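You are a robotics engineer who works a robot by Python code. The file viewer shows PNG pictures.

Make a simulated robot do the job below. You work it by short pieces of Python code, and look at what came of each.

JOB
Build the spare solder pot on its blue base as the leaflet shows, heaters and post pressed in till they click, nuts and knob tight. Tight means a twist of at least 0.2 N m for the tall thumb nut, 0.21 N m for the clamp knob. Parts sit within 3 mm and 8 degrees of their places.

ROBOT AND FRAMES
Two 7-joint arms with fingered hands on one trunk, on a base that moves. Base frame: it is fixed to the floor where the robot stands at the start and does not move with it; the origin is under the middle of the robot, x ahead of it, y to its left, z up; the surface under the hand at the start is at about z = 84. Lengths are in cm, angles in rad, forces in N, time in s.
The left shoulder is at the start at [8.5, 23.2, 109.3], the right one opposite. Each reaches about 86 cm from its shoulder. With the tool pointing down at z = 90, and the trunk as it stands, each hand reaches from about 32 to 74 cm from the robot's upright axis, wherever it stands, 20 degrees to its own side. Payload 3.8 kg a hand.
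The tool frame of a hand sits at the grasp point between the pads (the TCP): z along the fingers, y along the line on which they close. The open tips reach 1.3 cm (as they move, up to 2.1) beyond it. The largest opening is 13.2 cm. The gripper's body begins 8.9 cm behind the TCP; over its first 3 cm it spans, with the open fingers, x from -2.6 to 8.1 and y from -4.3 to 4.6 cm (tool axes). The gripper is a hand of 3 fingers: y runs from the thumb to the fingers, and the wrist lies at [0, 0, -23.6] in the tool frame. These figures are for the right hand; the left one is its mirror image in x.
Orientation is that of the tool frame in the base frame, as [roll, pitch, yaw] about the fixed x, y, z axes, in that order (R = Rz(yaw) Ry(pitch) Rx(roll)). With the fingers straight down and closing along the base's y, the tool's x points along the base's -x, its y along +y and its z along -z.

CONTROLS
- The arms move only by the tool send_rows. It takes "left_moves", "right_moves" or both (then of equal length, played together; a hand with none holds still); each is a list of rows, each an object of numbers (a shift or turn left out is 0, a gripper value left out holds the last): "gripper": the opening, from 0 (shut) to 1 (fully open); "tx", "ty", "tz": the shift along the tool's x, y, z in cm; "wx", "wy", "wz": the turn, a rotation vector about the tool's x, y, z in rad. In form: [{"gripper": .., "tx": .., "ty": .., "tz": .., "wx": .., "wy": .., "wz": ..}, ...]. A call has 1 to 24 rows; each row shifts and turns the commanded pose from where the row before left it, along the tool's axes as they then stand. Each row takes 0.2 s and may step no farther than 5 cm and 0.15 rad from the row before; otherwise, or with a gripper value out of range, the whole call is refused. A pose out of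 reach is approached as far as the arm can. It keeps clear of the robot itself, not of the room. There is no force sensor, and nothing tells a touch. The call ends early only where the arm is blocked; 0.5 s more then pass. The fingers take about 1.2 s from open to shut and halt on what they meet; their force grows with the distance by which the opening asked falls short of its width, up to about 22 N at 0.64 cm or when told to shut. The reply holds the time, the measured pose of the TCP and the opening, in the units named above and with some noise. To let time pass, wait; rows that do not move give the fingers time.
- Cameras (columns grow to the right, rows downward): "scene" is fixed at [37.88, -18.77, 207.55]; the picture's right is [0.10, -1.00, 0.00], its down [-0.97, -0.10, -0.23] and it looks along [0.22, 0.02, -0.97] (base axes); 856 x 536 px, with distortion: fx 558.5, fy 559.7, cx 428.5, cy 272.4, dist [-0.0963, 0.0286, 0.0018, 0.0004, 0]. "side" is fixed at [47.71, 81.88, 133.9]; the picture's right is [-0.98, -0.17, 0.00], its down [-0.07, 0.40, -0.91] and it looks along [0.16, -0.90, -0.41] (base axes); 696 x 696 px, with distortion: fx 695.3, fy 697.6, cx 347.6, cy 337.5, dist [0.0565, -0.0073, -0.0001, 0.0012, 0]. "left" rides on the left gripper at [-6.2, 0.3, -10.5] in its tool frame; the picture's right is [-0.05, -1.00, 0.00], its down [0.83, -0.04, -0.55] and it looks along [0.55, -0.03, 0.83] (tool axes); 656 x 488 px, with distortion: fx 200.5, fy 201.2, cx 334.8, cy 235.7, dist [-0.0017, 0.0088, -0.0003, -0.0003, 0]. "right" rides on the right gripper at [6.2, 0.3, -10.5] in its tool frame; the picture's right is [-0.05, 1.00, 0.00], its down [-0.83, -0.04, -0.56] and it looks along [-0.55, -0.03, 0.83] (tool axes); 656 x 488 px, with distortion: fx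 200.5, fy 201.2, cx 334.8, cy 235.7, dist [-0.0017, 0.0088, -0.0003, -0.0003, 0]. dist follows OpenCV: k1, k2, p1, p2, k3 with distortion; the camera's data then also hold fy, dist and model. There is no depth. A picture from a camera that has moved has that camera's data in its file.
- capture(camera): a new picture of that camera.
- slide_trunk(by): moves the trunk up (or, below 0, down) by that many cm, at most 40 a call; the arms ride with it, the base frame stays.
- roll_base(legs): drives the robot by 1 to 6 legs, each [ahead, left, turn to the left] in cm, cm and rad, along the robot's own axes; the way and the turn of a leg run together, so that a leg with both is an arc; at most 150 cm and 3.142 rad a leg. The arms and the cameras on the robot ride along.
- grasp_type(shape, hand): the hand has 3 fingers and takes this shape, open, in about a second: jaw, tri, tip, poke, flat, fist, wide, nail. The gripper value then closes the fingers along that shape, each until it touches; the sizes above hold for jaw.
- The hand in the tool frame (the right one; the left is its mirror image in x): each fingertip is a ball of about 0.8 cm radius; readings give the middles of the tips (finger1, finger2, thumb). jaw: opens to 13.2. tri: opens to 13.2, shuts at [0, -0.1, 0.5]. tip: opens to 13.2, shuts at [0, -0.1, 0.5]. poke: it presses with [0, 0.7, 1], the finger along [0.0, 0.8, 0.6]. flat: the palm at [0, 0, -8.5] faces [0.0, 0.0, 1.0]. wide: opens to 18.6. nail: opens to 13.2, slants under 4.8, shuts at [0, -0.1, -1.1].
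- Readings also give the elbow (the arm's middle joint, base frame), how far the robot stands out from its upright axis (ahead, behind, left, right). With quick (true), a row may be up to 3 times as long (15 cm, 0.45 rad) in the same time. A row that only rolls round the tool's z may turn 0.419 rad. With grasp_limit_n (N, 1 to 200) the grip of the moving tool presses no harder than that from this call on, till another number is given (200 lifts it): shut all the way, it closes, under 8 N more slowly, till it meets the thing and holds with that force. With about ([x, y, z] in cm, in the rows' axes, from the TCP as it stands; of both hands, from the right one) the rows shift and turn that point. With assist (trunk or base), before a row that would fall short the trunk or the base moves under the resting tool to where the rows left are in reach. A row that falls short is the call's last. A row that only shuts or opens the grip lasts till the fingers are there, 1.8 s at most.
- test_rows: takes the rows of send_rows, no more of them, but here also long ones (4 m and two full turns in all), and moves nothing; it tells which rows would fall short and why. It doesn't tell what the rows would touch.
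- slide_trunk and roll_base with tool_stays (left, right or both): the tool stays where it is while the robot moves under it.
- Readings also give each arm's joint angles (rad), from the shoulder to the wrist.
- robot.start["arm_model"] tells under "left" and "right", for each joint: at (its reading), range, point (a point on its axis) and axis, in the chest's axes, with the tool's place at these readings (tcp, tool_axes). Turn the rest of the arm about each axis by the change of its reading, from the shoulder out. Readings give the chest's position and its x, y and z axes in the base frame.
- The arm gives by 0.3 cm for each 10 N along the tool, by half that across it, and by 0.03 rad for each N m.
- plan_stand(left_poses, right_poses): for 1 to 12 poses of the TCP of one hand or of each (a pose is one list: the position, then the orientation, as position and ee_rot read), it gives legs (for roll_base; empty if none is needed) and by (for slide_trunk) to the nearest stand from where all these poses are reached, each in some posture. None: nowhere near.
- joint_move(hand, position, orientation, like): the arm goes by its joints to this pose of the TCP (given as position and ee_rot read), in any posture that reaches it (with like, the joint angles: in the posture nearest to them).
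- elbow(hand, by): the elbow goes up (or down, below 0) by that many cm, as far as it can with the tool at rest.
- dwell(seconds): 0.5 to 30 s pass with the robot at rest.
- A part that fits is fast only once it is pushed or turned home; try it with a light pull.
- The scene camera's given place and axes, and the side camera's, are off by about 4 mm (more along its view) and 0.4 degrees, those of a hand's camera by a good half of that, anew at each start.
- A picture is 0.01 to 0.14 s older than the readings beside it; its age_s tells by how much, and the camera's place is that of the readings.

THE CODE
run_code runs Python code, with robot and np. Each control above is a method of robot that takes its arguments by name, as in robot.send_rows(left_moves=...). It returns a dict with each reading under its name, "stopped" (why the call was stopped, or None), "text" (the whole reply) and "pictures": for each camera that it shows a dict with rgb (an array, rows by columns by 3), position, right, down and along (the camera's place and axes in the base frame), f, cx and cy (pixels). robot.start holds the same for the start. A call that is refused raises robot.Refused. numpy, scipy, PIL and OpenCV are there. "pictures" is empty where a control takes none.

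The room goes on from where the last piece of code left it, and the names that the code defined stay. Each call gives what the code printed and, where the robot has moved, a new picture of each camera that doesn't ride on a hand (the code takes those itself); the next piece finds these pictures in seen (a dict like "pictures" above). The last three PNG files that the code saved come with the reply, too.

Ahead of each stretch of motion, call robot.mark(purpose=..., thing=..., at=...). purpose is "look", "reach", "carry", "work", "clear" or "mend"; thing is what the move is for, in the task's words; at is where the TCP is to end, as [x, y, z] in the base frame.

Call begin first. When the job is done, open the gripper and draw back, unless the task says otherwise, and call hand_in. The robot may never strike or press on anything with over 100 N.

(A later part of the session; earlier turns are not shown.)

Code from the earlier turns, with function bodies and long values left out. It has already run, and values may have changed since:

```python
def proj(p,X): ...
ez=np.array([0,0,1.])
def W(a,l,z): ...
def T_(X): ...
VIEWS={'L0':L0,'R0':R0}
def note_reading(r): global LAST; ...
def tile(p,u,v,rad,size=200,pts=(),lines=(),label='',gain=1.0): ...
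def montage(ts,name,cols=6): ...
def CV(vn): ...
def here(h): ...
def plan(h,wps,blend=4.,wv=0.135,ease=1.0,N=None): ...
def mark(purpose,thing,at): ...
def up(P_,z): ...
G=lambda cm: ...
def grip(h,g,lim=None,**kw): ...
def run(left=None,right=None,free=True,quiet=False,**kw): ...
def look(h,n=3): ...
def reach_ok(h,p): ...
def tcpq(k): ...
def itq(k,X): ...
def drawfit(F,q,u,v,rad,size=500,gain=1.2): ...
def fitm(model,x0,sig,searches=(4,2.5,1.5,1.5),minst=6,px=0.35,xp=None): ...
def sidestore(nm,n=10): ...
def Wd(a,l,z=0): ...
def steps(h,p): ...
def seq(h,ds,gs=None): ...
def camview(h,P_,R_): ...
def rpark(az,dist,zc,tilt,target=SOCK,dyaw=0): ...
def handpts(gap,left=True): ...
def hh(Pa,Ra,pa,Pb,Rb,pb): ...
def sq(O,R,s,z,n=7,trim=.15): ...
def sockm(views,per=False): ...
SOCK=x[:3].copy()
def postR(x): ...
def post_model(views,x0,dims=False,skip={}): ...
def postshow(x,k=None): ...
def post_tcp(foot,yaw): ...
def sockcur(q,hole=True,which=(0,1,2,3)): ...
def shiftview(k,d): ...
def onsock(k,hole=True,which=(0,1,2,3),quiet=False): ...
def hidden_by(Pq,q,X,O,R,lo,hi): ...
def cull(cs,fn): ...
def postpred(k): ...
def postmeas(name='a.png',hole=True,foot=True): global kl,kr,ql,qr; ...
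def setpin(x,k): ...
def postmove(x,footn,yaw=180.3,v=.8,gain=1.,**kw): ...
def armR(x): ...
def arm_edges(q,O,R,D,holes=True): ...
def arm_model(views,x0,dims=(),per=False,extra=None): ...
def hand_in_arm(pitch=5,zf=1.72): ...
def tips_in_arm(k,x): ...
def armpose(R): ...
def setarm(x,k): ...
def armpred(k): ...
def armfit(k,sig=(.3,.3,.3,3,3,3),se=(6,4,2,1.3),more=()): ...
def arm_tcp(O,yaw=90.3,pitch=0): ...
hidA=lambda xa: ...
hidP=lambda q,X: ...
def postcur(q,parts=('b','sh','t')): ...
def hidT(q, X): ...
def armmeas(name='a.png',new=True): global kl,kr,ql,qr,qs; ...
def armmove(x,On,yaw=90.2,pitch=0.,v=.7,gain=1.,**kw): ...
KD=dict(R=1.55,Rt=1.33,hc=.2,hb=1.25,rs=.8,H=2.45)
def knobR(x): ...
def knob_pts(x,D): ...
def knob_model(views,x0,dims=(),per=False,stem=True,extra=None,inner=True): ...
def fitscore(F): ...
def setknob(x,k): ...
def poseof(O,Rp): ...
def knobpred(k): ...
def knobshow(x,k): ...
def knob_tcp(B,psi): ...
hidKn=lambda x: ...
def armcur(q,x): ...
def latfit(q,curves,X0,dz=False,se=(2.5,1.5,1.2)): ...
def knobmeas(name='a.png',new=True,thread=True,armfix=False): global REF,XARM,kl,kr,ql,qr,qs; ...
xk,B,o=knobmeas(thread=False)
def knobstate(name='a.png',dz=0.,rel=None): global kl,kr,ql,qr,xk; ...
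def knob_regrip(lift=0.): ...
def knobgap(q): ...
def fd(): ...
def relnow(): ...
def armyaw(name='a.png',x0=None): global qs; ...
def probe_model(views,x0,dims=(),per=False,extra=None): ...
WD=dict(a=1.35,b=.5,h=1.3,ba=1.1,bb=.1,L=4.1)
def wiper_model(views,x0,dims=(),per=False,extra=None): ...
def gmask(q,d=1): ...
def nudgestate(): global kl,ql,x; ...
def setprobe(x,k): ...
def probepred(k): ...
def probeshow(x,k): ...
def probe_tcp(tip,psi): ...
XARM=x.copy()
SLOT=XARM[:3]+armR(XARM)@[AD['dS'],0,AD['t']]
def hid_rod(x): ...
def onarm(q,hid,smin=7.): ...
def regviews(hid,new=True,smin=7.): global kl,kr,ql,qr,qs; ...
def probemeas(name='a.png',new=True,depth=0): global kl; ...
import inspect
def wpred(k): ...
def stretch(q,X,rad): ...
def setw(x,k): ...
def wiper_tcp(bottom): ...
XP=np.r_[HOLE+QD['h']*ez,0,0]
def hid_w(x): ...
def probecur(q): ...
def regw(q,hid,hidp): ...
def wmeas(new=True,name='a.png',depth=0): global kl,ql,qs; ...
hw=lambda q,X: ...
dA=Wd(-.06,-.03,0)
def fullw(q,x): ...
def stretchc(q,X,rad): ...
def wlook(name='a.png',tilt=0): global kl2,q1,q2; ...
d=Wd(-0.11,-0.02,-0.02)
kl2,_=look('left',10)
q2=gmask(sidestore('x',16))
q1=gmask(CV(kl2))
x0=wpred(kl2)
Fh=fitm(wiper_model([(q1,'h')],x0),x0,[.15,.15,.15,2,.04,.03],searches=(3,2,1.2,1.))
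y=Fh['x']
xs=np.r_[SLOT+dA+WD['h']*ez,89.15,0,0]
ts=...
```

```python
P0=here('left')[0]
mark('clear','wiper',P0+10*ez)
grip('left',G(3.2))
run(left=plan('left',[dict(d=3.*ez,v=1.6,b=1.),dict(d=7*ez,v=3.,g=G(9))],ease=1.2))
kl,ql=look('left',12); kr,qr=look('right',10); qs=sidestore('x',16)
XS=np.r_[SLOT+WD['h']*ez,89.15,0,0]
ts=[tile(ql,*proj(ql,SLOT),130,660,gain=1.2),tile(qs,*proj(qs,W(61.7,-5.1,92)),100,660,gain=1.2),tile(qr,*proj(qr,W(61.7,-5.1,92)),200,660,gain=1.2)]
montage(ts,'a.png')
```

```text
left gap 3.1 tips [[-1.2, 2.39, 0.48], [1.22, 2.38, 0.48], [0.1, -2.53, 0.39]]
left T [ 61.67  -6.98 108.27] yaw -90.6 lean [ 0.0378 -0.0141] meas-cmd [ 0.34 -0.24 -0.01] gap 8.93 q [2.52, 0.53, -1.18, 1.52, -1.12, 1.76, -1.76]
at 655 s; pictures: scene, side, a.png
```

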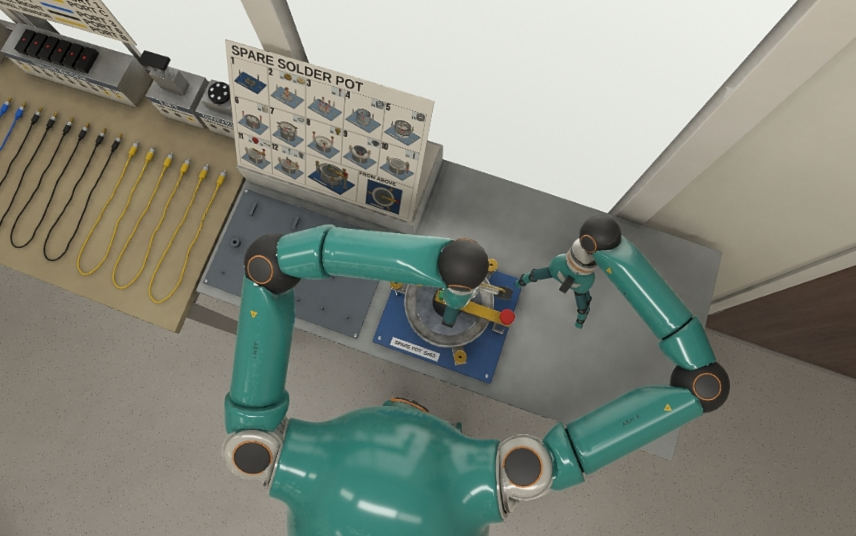

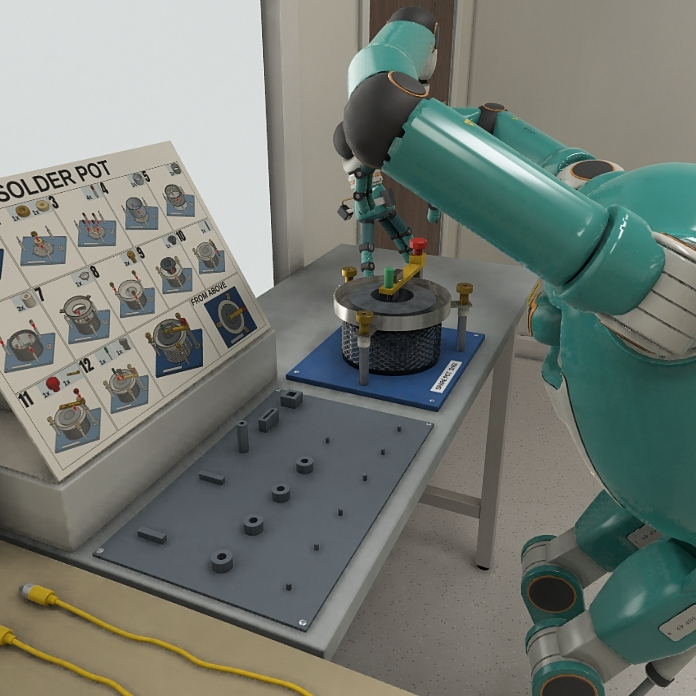

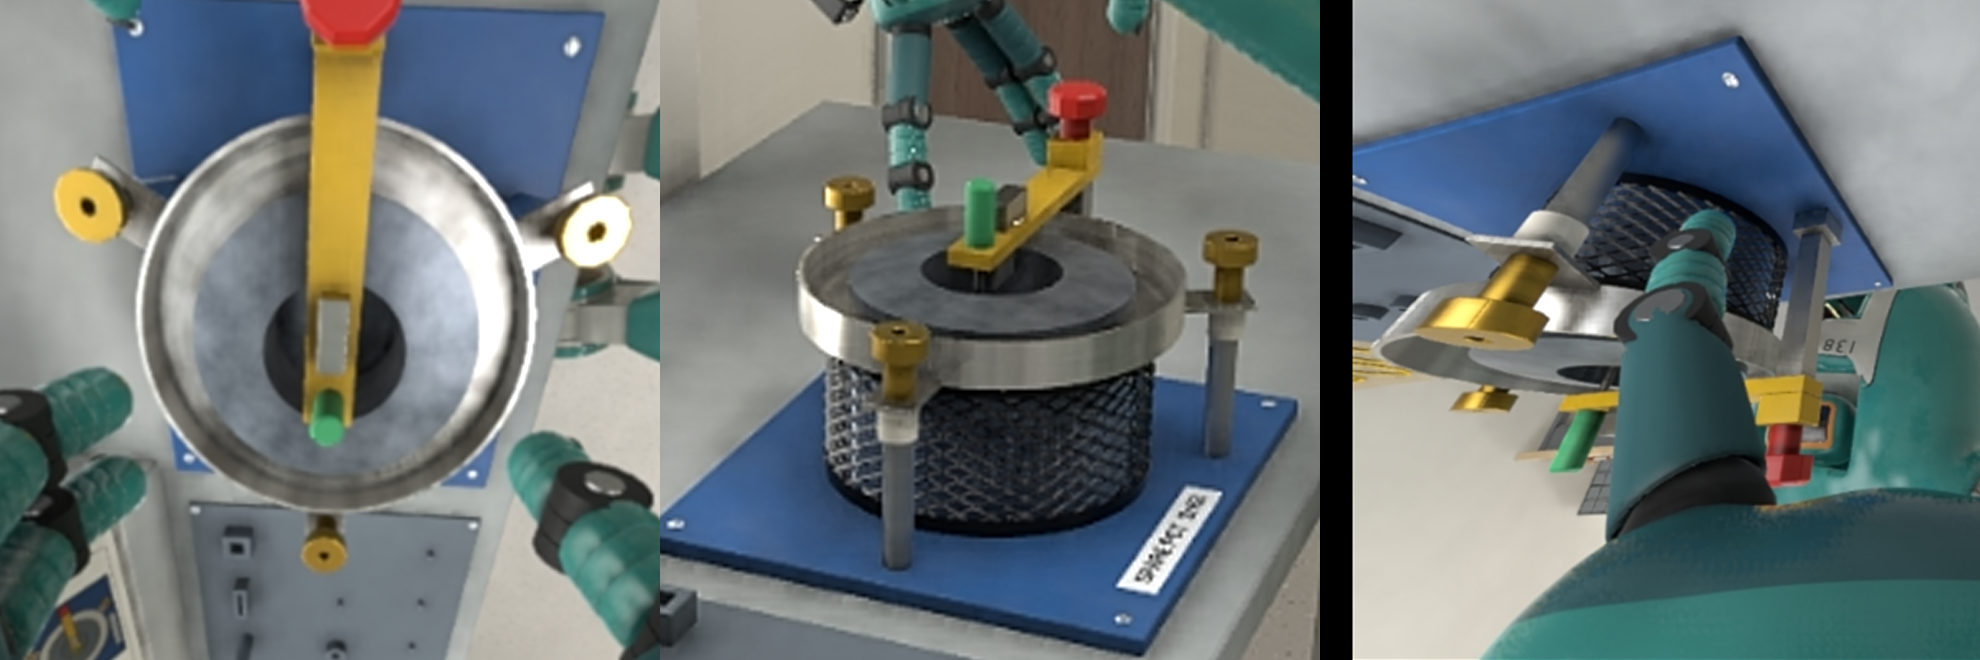

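```python
qs=gmask(qs); ql=gmask(ql); qr=gmask(qr)
hw=lambda q,X:hidden_by(None,q,X,XS[:3],postR(XS),(-1.6,-.7,-1.5),(1.6,.7,.1))
dd={}
for nm,q in(('left',ql),('side',qs)):
    d,cs,F=onarm(q,hid_w(XS),3.); dd[nm]=d; print(nm,np.round(T_(d),2))
ql2=gmask(shiftview(kl,-dd['left'])); qs2=dict(qs); qs2['position']=qs['position']-dd['side']; qs2=gmask(qs2)
hr=hid_rod(XP)
Fw=fitm(wiper_model([(ql2,'h'),(qs2,'h')],XS,extra=lambda q,X:hr(q,X) if q is qs2 else np.zeros(len(X),bool)),XS,[.2,.2,.3,3,.04,.04],searches=(3,2,1.2,1.)); y=Fw['x']
print('wiper off seat',np.round(T_(y[:3]-XS[:3]),2),'yaw %.1f'%y[3],np.round(y[4:],3),np.round(Fw['sd'],2))
Fp=fitm(probe_model([(ql2,['h']),(qs2,['h'])],XP),XP,[.2,.2,.3,.04,.04],searches=(3,2,1.2,1.)); z=Fp['x']
print('probe off seat',np.round(T_(z[:3]-XP[:3]),2),np.round(z[3:],3),np.round(Fp['sd'],2))
montage([tile(q,*proj(q,SLOT+Wd(0,1.5,.7)),rad,800,lines=[proj(q,c[1]) for c in Fw['cur']+Fp['cur'] if c[0] is q],gain=1.3) for q,rad in((ql2,42),(qs2,26))],'a.png')
```

```text
left [-0.06  0.4   0.26]
side [-0.06 -0.02 -0.  ]
wiper off seat [-0.07  0.03  0.03] yaw 90.4 [-0.012 -0.011] [0.01 0.03 0.03 0.59 0.02 0.02]
probe off seat [-0.05 -0.12  0.  ] [-0.009  0.011] [0.02 0.07 0.04 0.01 0.03]
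at 655 s; pictures: a.png
```

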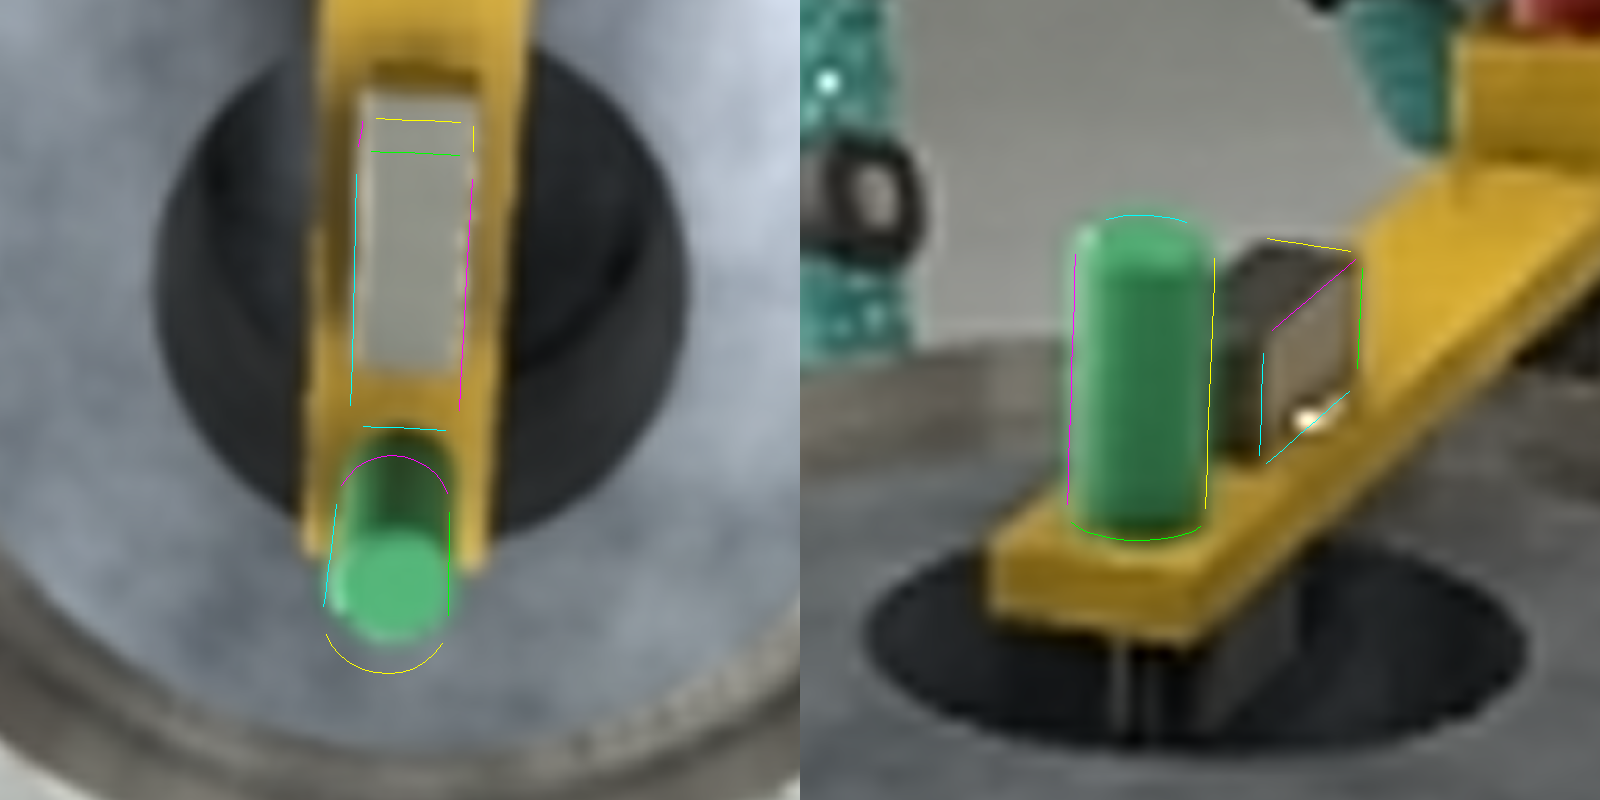

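```python
Fa,xa=armyaw(x0=XARM)
PL=here('left')[0]+Wd(-9,12,4); PR=here('right')[0]+Wd(-4,-6,12)
pl=plan('left',[dict(p=PL,v=3.,g=1.)],ease=1.5,N=7); pr=plan('right',[dict(p=PR,v=3.)],ease=1.5,N=7)
print(steps('left',pl),reach_ok('left',pl),steps('right',pr),reach_ok('right',pr))
print({k:(np.round(v,1).tolist() if 'elbow' in k or 'tips' in k else v) for k,v in LAST.items() if 'elbow' in k or 'tips' in k or 'gap' in k})
P_,R_=here('right'); tips=np.array(LAST['right_fingertips']); print(np.round([T_(P_+R_@t) for t in tips],1))
```

```text
side: arm [ 0.04  0.02 -0.04] [89.63 -0.2   0.52] round hole [61.85 -3.52 96.88]
(np.float64(2.74), np.float64(0.0)) True (np.float64(2.47), np.float64(0.0)) True
{'left_finger_gap': 8.93, 'left_fingertips': [[-1.2, 5.2, 0.5], [1.1, 5.3, 0.5], [-0.0, -5.3, 0.5]], 'left_elbow': [56.3, 7.5, 124.7], 'right_finger_gap': 13.17, 'right_fingertips': [[1.1, 7.4, 0.5], [-1.2, 7.4, 0.5], [-0.1, -7.5, 0.4]], 'right_elbow': [45.2, -62.6, 114.5]}
[[ 68.6 -32.5  91.9]
 [ 66.5 -32.1  92.8]
 [ 70.6 -17.7  92.6]]
at 655 s; pictures: scene, side
```

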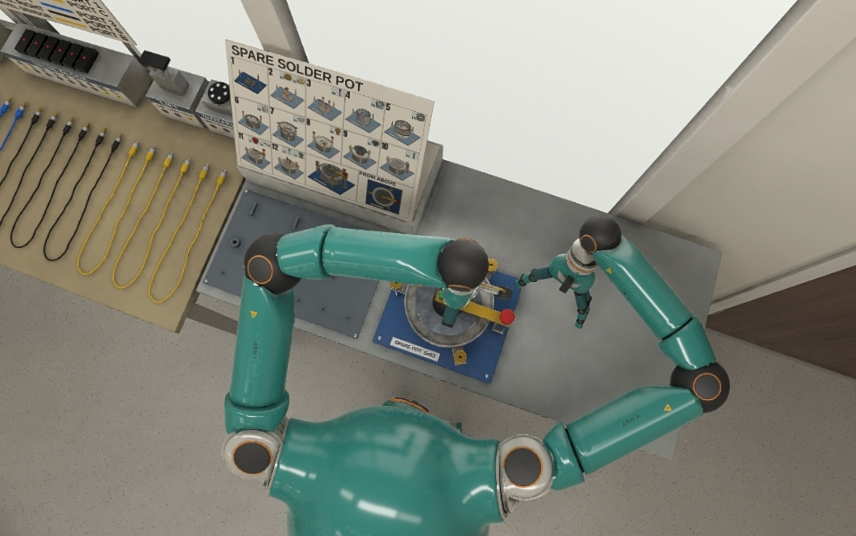

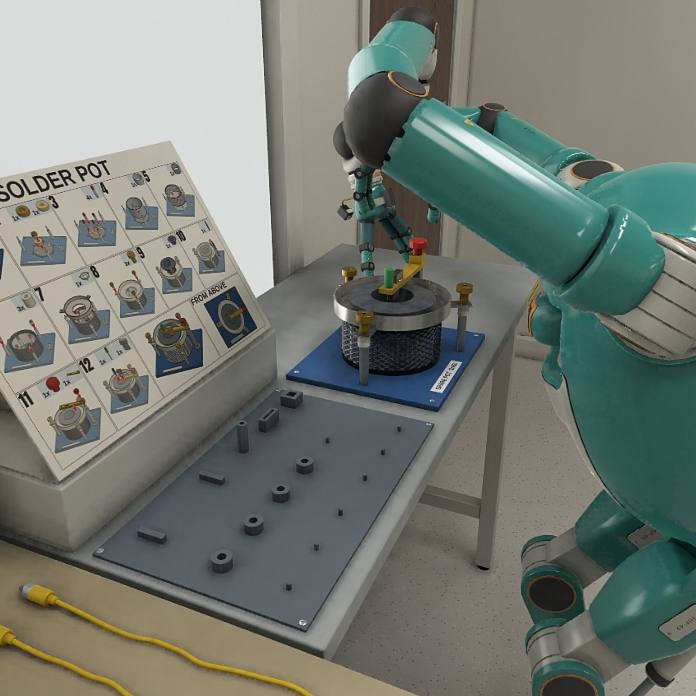

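```python
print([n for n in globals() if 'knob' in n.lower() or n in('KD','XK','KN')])
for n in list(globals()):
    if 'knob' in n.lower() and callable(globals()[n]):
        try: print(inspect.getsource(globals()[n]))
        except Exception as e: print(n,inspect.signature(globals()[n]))
for k in list(VIEWS)[-75:]:
    if k[0]=='L':
        P_,R_=tcpq(k); t=T_(P_); print(k,np.round(t,1),'psi %.0f'%np.degrees(np.arctan2(-T_(R_[:,1])[0],T_(R_[:,1])[1])),end=' | ')
```

```text
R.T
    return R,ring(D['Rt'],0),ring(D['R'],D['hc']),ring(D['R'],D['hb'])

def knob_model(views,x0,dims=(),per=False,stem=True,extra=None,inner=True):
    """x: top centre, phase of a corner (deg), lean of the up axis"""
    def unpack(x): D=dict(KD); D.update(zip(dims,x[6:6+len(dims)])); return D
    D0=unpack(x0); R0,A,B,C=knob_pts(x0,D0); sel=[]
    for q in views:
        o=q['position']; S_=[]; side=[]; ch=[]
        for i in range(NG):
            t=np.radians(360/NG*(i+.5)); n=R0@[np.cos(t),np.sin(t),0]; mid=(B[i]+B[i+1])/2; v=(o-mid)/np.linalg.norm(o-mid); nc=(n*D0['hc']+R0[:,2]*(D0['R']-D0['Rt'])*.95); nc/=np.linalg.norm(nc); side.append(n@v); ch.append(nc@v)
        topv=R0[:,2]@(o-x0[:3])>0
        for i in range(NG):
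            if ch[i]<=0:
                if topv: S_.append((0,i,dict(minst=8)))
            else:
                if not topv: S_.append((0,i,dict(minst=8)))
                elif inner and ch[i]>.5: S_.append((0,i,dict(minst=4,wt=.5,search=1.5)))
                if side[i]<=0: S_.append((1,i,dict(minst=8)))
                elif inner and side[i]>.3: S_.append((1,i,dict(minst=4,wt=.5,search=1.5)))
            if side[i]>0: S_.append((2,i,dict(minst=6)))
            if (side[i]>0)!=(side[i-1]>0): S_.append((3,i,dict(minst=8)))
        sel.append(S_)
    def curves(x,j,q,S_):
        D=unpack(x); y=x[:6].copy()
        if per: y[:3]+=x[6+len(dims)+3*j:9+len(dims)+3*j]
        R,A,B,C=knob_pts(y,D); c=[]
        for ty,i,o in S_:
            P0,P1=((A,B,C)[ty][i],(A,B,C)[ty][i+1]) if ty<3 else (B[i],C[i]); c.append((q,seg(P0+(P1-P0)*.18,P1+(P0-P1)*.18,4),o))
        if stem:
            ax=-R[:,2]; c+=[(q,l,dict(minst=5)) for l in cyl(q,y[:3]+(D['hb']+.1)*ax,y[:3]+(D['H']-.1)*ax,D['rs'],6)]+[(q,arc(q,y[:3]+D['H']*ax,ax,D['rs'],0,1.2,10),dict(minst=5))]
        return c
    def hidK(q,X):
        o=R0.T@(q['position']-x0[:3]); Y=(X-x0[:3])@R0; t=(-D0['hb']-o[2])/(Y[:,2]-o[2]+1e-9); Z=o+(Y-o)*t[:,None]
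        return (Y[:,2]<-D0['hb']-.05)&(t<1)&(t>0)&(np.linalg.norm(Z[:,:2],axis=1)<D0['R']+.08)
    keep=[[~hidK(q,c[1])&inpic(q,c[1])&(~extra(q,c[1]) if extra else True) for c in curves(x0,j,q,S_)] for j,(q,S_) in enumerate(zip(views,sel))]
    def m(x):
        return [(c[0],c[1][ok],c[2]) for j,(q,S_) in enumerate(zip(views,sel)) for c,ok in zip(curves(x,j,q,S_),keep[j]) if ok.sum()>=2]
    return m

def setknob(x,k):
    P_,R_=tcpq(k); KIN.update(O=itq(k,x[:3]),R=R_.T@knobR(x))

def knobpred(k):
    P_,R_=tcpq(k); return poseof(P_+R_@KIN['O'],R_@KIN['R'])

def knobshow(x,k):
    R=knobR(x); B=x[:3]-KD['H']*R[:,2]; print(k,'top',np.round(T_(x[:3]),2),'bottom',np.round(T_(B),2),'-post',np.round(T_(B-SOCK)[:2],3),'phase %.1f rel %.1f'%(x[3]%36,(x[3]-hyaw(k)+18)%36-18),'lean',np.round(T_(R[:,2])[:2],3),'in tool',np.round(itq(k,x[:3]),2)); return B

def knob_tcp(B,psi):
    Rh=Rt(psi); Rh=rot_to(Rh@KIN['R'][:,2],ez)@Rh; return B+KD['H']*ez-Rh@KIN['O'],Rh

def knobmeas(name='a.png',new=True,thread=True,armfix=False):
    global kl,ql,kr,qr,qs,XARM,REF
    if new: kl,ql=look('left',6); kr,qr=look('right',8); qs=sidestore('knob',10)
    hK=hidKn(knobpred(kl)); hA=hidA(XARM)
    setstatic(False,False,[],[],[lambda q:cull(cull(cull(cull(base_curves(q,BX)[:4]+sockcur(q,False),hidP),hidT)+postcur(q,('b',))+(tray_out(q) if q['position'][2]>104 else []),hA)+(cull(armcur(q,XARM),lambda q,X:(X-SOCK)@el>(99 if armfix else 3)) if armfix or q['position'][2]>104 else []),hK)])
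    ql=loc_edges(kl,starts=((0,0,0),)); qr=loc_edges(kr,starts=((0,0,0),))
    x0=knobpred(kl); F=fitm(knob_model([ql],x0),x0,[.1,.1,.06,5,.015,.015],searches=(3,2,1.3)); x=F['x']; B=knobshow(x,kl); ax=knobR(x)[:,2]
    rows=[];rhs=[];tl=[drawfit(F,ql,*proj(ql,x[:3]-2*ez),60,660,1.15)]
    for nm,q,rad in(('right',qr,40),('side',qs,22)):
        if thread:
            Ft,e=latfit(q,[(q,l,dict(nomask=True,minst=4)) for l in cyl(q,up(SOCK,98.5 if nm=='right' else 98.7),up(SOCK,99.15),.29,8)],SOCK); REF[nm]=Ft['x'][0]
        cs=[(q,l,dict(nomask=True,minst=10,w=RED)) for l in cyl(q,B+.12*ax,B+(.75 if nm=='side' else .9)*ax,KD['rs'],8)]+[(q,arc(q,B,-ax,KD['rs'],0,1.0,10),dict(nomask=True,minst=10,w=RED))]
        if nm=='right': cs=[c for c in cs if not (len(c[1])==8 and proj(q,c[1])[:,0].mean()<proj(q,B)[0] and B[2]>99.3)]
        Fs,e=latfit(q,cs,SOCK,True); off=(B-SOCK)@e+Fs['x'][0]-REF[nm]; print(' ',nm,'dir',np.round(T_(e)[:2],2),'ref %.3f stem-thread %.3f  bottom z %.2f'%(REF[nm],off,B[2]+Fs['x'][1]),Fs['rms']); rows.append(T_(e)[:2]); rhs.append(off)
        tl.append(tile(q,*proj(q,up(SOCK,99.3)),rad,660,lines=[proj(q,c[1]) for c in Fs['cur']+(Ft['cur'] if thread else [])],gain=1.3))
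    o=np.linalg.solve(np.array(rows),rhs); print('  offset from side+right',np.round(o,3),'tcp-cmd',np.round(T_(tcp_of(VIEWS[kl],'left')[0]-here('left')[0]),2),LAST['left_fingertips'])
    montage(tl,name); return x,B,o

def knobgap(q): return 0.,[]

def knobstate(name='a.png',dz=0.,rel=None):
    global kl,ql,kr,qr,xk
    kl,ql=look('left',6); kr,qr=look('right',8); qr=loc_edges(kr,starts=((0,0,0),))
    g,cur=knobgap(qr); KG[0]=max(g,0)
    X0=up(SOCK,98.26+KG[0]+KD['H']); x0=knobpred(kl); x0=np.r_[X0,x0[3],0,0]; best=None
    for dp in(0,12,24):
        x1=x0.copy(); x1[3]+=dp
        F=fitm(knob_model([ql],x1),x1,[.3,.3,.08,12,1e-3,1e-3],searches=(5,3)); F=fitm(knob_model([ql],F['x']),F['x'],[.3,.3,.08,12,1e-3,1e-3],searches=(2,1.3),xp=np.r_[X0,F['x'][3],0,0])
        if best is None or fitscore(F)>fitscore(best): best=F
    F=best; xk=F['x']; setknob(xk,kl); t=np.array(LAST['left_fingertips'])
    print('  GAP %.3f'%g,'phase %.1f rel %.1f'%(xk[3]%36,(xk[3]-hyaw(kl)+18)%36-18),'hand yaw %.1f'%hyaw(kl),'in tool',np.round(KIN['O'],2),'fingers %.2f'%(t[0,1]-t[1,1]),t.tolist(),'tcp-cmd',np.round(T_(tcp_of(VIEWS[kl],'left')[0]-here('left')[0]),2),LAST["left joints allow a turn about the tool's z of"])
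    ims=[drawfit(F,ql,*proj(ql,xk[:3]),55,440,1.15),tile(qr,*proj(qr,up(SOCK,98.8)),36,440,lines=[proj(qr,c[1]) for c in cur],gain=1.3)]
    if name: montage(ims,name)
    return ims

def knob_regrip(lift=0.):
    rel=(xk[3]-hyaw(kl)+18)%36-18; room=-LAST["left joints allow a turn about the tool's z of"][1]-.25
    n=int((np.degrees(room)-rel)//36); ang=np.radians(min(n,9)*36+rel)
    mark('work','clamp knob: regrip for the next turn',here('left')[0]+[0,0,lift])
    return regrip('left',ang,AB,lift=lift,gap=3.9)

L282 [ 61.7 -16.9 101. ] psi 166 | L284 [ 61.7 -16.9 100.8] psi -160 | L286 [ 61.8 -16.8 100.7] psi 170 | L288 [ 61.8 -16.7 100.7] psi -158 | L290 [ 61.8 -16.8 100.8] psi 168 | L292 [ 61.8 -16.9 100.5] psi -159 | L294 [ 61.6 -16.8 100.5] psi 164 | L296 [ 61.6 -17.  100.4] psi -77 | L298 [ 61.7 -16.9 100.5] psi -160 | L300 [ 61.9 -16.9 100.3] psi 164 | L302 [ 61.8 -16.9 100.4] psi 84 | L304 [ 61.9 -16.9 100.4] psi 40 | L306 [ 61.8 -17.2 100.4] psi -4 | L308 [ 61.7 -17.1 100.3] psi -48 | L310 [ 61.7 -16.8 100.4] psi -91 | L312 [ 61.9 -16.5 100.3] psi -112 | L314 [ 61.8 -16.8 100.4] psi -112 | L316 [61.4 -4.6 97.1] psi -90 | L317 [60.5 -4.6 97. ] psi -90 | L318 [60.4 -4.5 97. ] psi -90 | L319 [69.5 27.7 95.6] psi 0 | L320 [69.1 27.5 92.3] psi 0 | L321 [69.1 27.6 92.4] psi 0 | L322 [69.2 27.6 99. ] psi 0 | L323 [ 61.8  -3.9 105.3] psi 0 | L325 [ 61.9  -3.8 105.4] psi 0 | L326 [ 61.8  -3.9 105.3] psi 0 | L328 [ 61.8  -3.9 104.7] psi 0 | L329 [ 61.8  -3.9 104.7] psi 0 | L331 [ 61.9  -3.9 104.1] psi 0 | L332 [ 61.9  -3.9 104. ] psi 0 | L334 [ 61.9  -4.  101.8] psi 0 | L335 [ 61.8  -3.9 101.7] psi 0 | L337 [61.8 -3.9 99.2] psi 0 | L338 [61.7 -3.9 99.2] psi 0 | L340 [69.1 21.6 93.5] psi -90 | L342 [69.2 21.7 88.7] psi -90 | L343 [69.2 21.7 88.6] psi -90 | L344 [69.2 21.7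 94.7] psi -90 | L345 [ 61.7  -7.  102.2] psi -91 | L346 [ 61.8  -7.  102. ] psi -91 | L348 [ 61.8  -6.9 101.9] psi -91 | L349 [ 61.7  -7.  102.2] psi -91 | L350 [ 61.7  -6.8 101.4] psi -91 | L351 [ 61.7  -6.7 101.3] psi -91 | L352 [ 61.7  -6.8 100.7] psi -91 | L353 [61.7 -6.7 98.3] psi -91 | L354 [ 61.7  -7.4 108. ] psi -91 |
at 655 s; pictures: none, as the robot has not moved
```

```python
X0=up(SOCK,98.26+KD['H']); print(np.round(T_(X0),2),np.round(xk[3]%36,2))
ts=[]
for k in ('L310','L312','L314','L316','L317','L318','L346','L349','L353','L354'):
    q=CV(k); best=None
    try:
        for dp in(0,12,24):
            x1=np.r_[X0,xk[3]+dp,0,0]
            F=fitm(knob_model([q],x1),x1,[.3,.3,.08,12,1e-3,1e-3],searches=(5,3)); F=fitm(knob_model([q],F['x']),F['x'],[.3,.3,.08,12,1e-3,1e-3],searches=(2,1.3),xp=np.r_[X0,F['x'][3],0,0])
            if best is None or fitscore(F)>fitscore(best): best=F
        x=best['x']; print(k,np.round(T_(x[:3]),2),'phase %.1f +- %.1f'%(x[3]%36,best['sd'][3]),sum(n for n,_ in best['rms']))
        if k in('L314','L316','L349','L354'): ts.append(drawfit(best,q,*proj(q,x[:3]),55,480,1.15))
    except Exception as e: print(k,e)
montage(ts,'a.png')
```

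```text
[ 61.71 -16.97 100.76] 2.53
L310 [ 61.72 -16.99 100.91] phase 35.8 +- 1.2 59
L312 [ 61.7  -17.06 100.83] phase 0.1 +- 1.3 54
L314 [ 61.74 -16.72 100.88] phase 2.6 +- 1.1 74
L316 need at least one array to concatenate
L317 need at least one array to concatenate
L318 need at least one array to concatenate
L346 [ 61.75 -16.95 100.8 ] phase 4.8 +- 1.0 34
L349 [ 61.7  -17.02 100.84] phase 5.2 +- 1.1 34
L353 need at least one array to concatenate
L354 [ 61.75 -17.36 100.76] phase 2.1 +- 1.0 73
at 655 s; pictures: a.png
```

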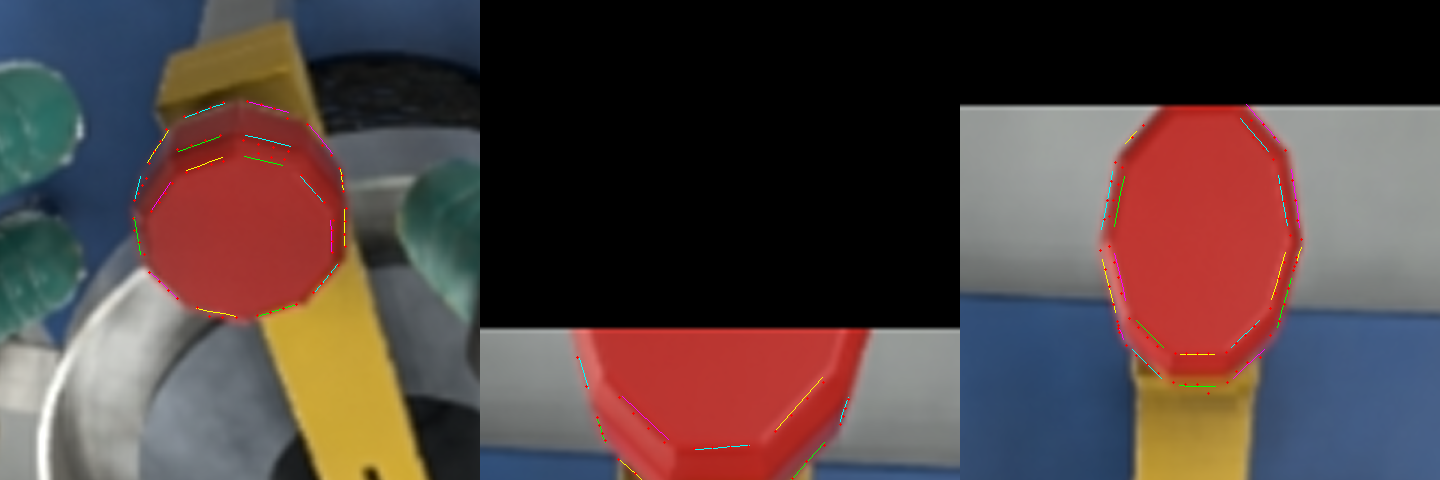

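```python
mark('clear','solder pot',PL)
run(left=pl,right=pr)
qs=sidestore('x',8)
sc=robot.capture(camera='scene')['pictures']['scene']
from PIL import Image
a=Image.fromarray(np.asarray(sc['rgb']).astype(np.uint8))
im1=a.crop((370,230,530,390)).resize((800,800),Image.LANCZOS)
im2=Image.fromarray(np.clip(np.asarray(qs['rgb']),0,255).astype(np.uint8)).crop((290,215,500,425)).resize((800,800),Image.LANCZOS)
o=Image.new('RGB',(1600,800)); o.paste(im1,(0,0)); o.paste(im2,(800,0)); o.save('a.png')
```

```text
left T [ 52.76   5.31 112.31] yaw -90.6 lean [ 0.0331 -0.0077] meas-cmd [0.43 0.04 0.03] gap 13.14 q [2.5, 0.94, -1.03, 1.94, -0.9, 1.83, -1.66]
right T [ 65.11 -31.01 104.93] yaw 169.4 lean [-0.3704  0.0788] meas-cmd [-0.08  0.2   0.06] gap 13.17 q [2.06, 1.75, -1.17, 1.85, -0.82, 2.0, -0.35]
at 657 s; pictures: scene, side, a.png
```

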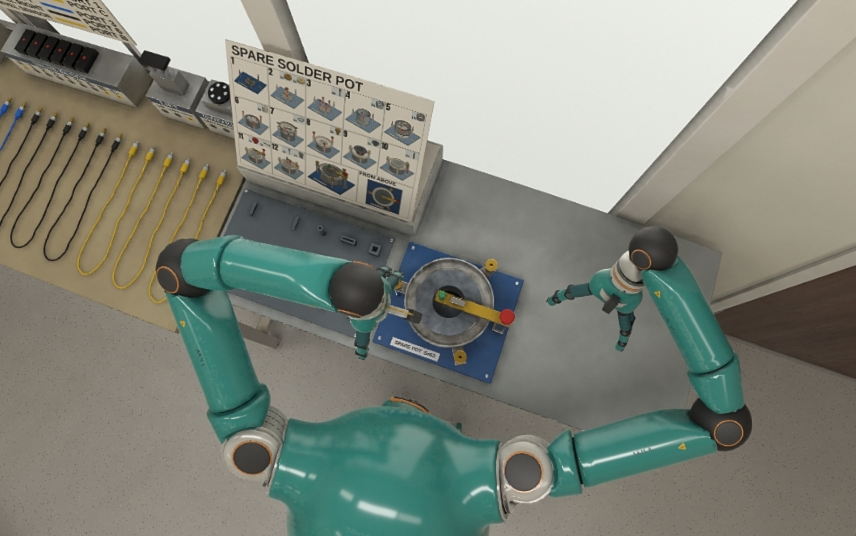

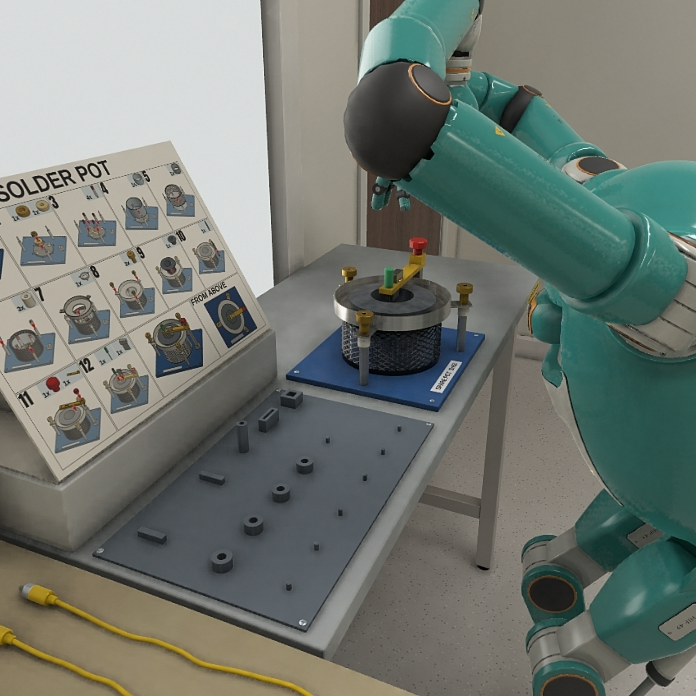

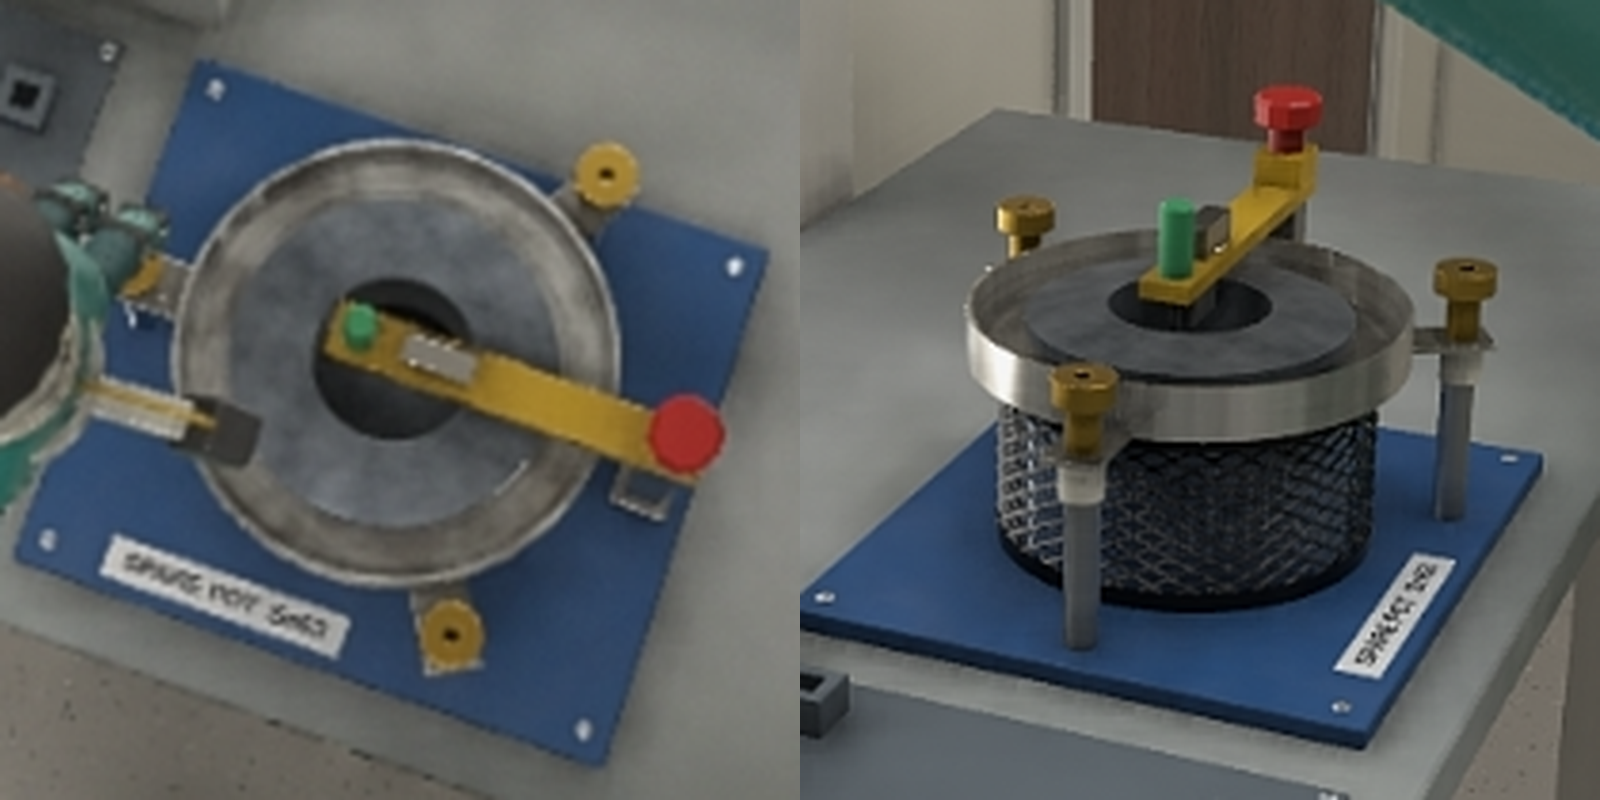

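Request:
hand_in()

```text
Handed in.
```

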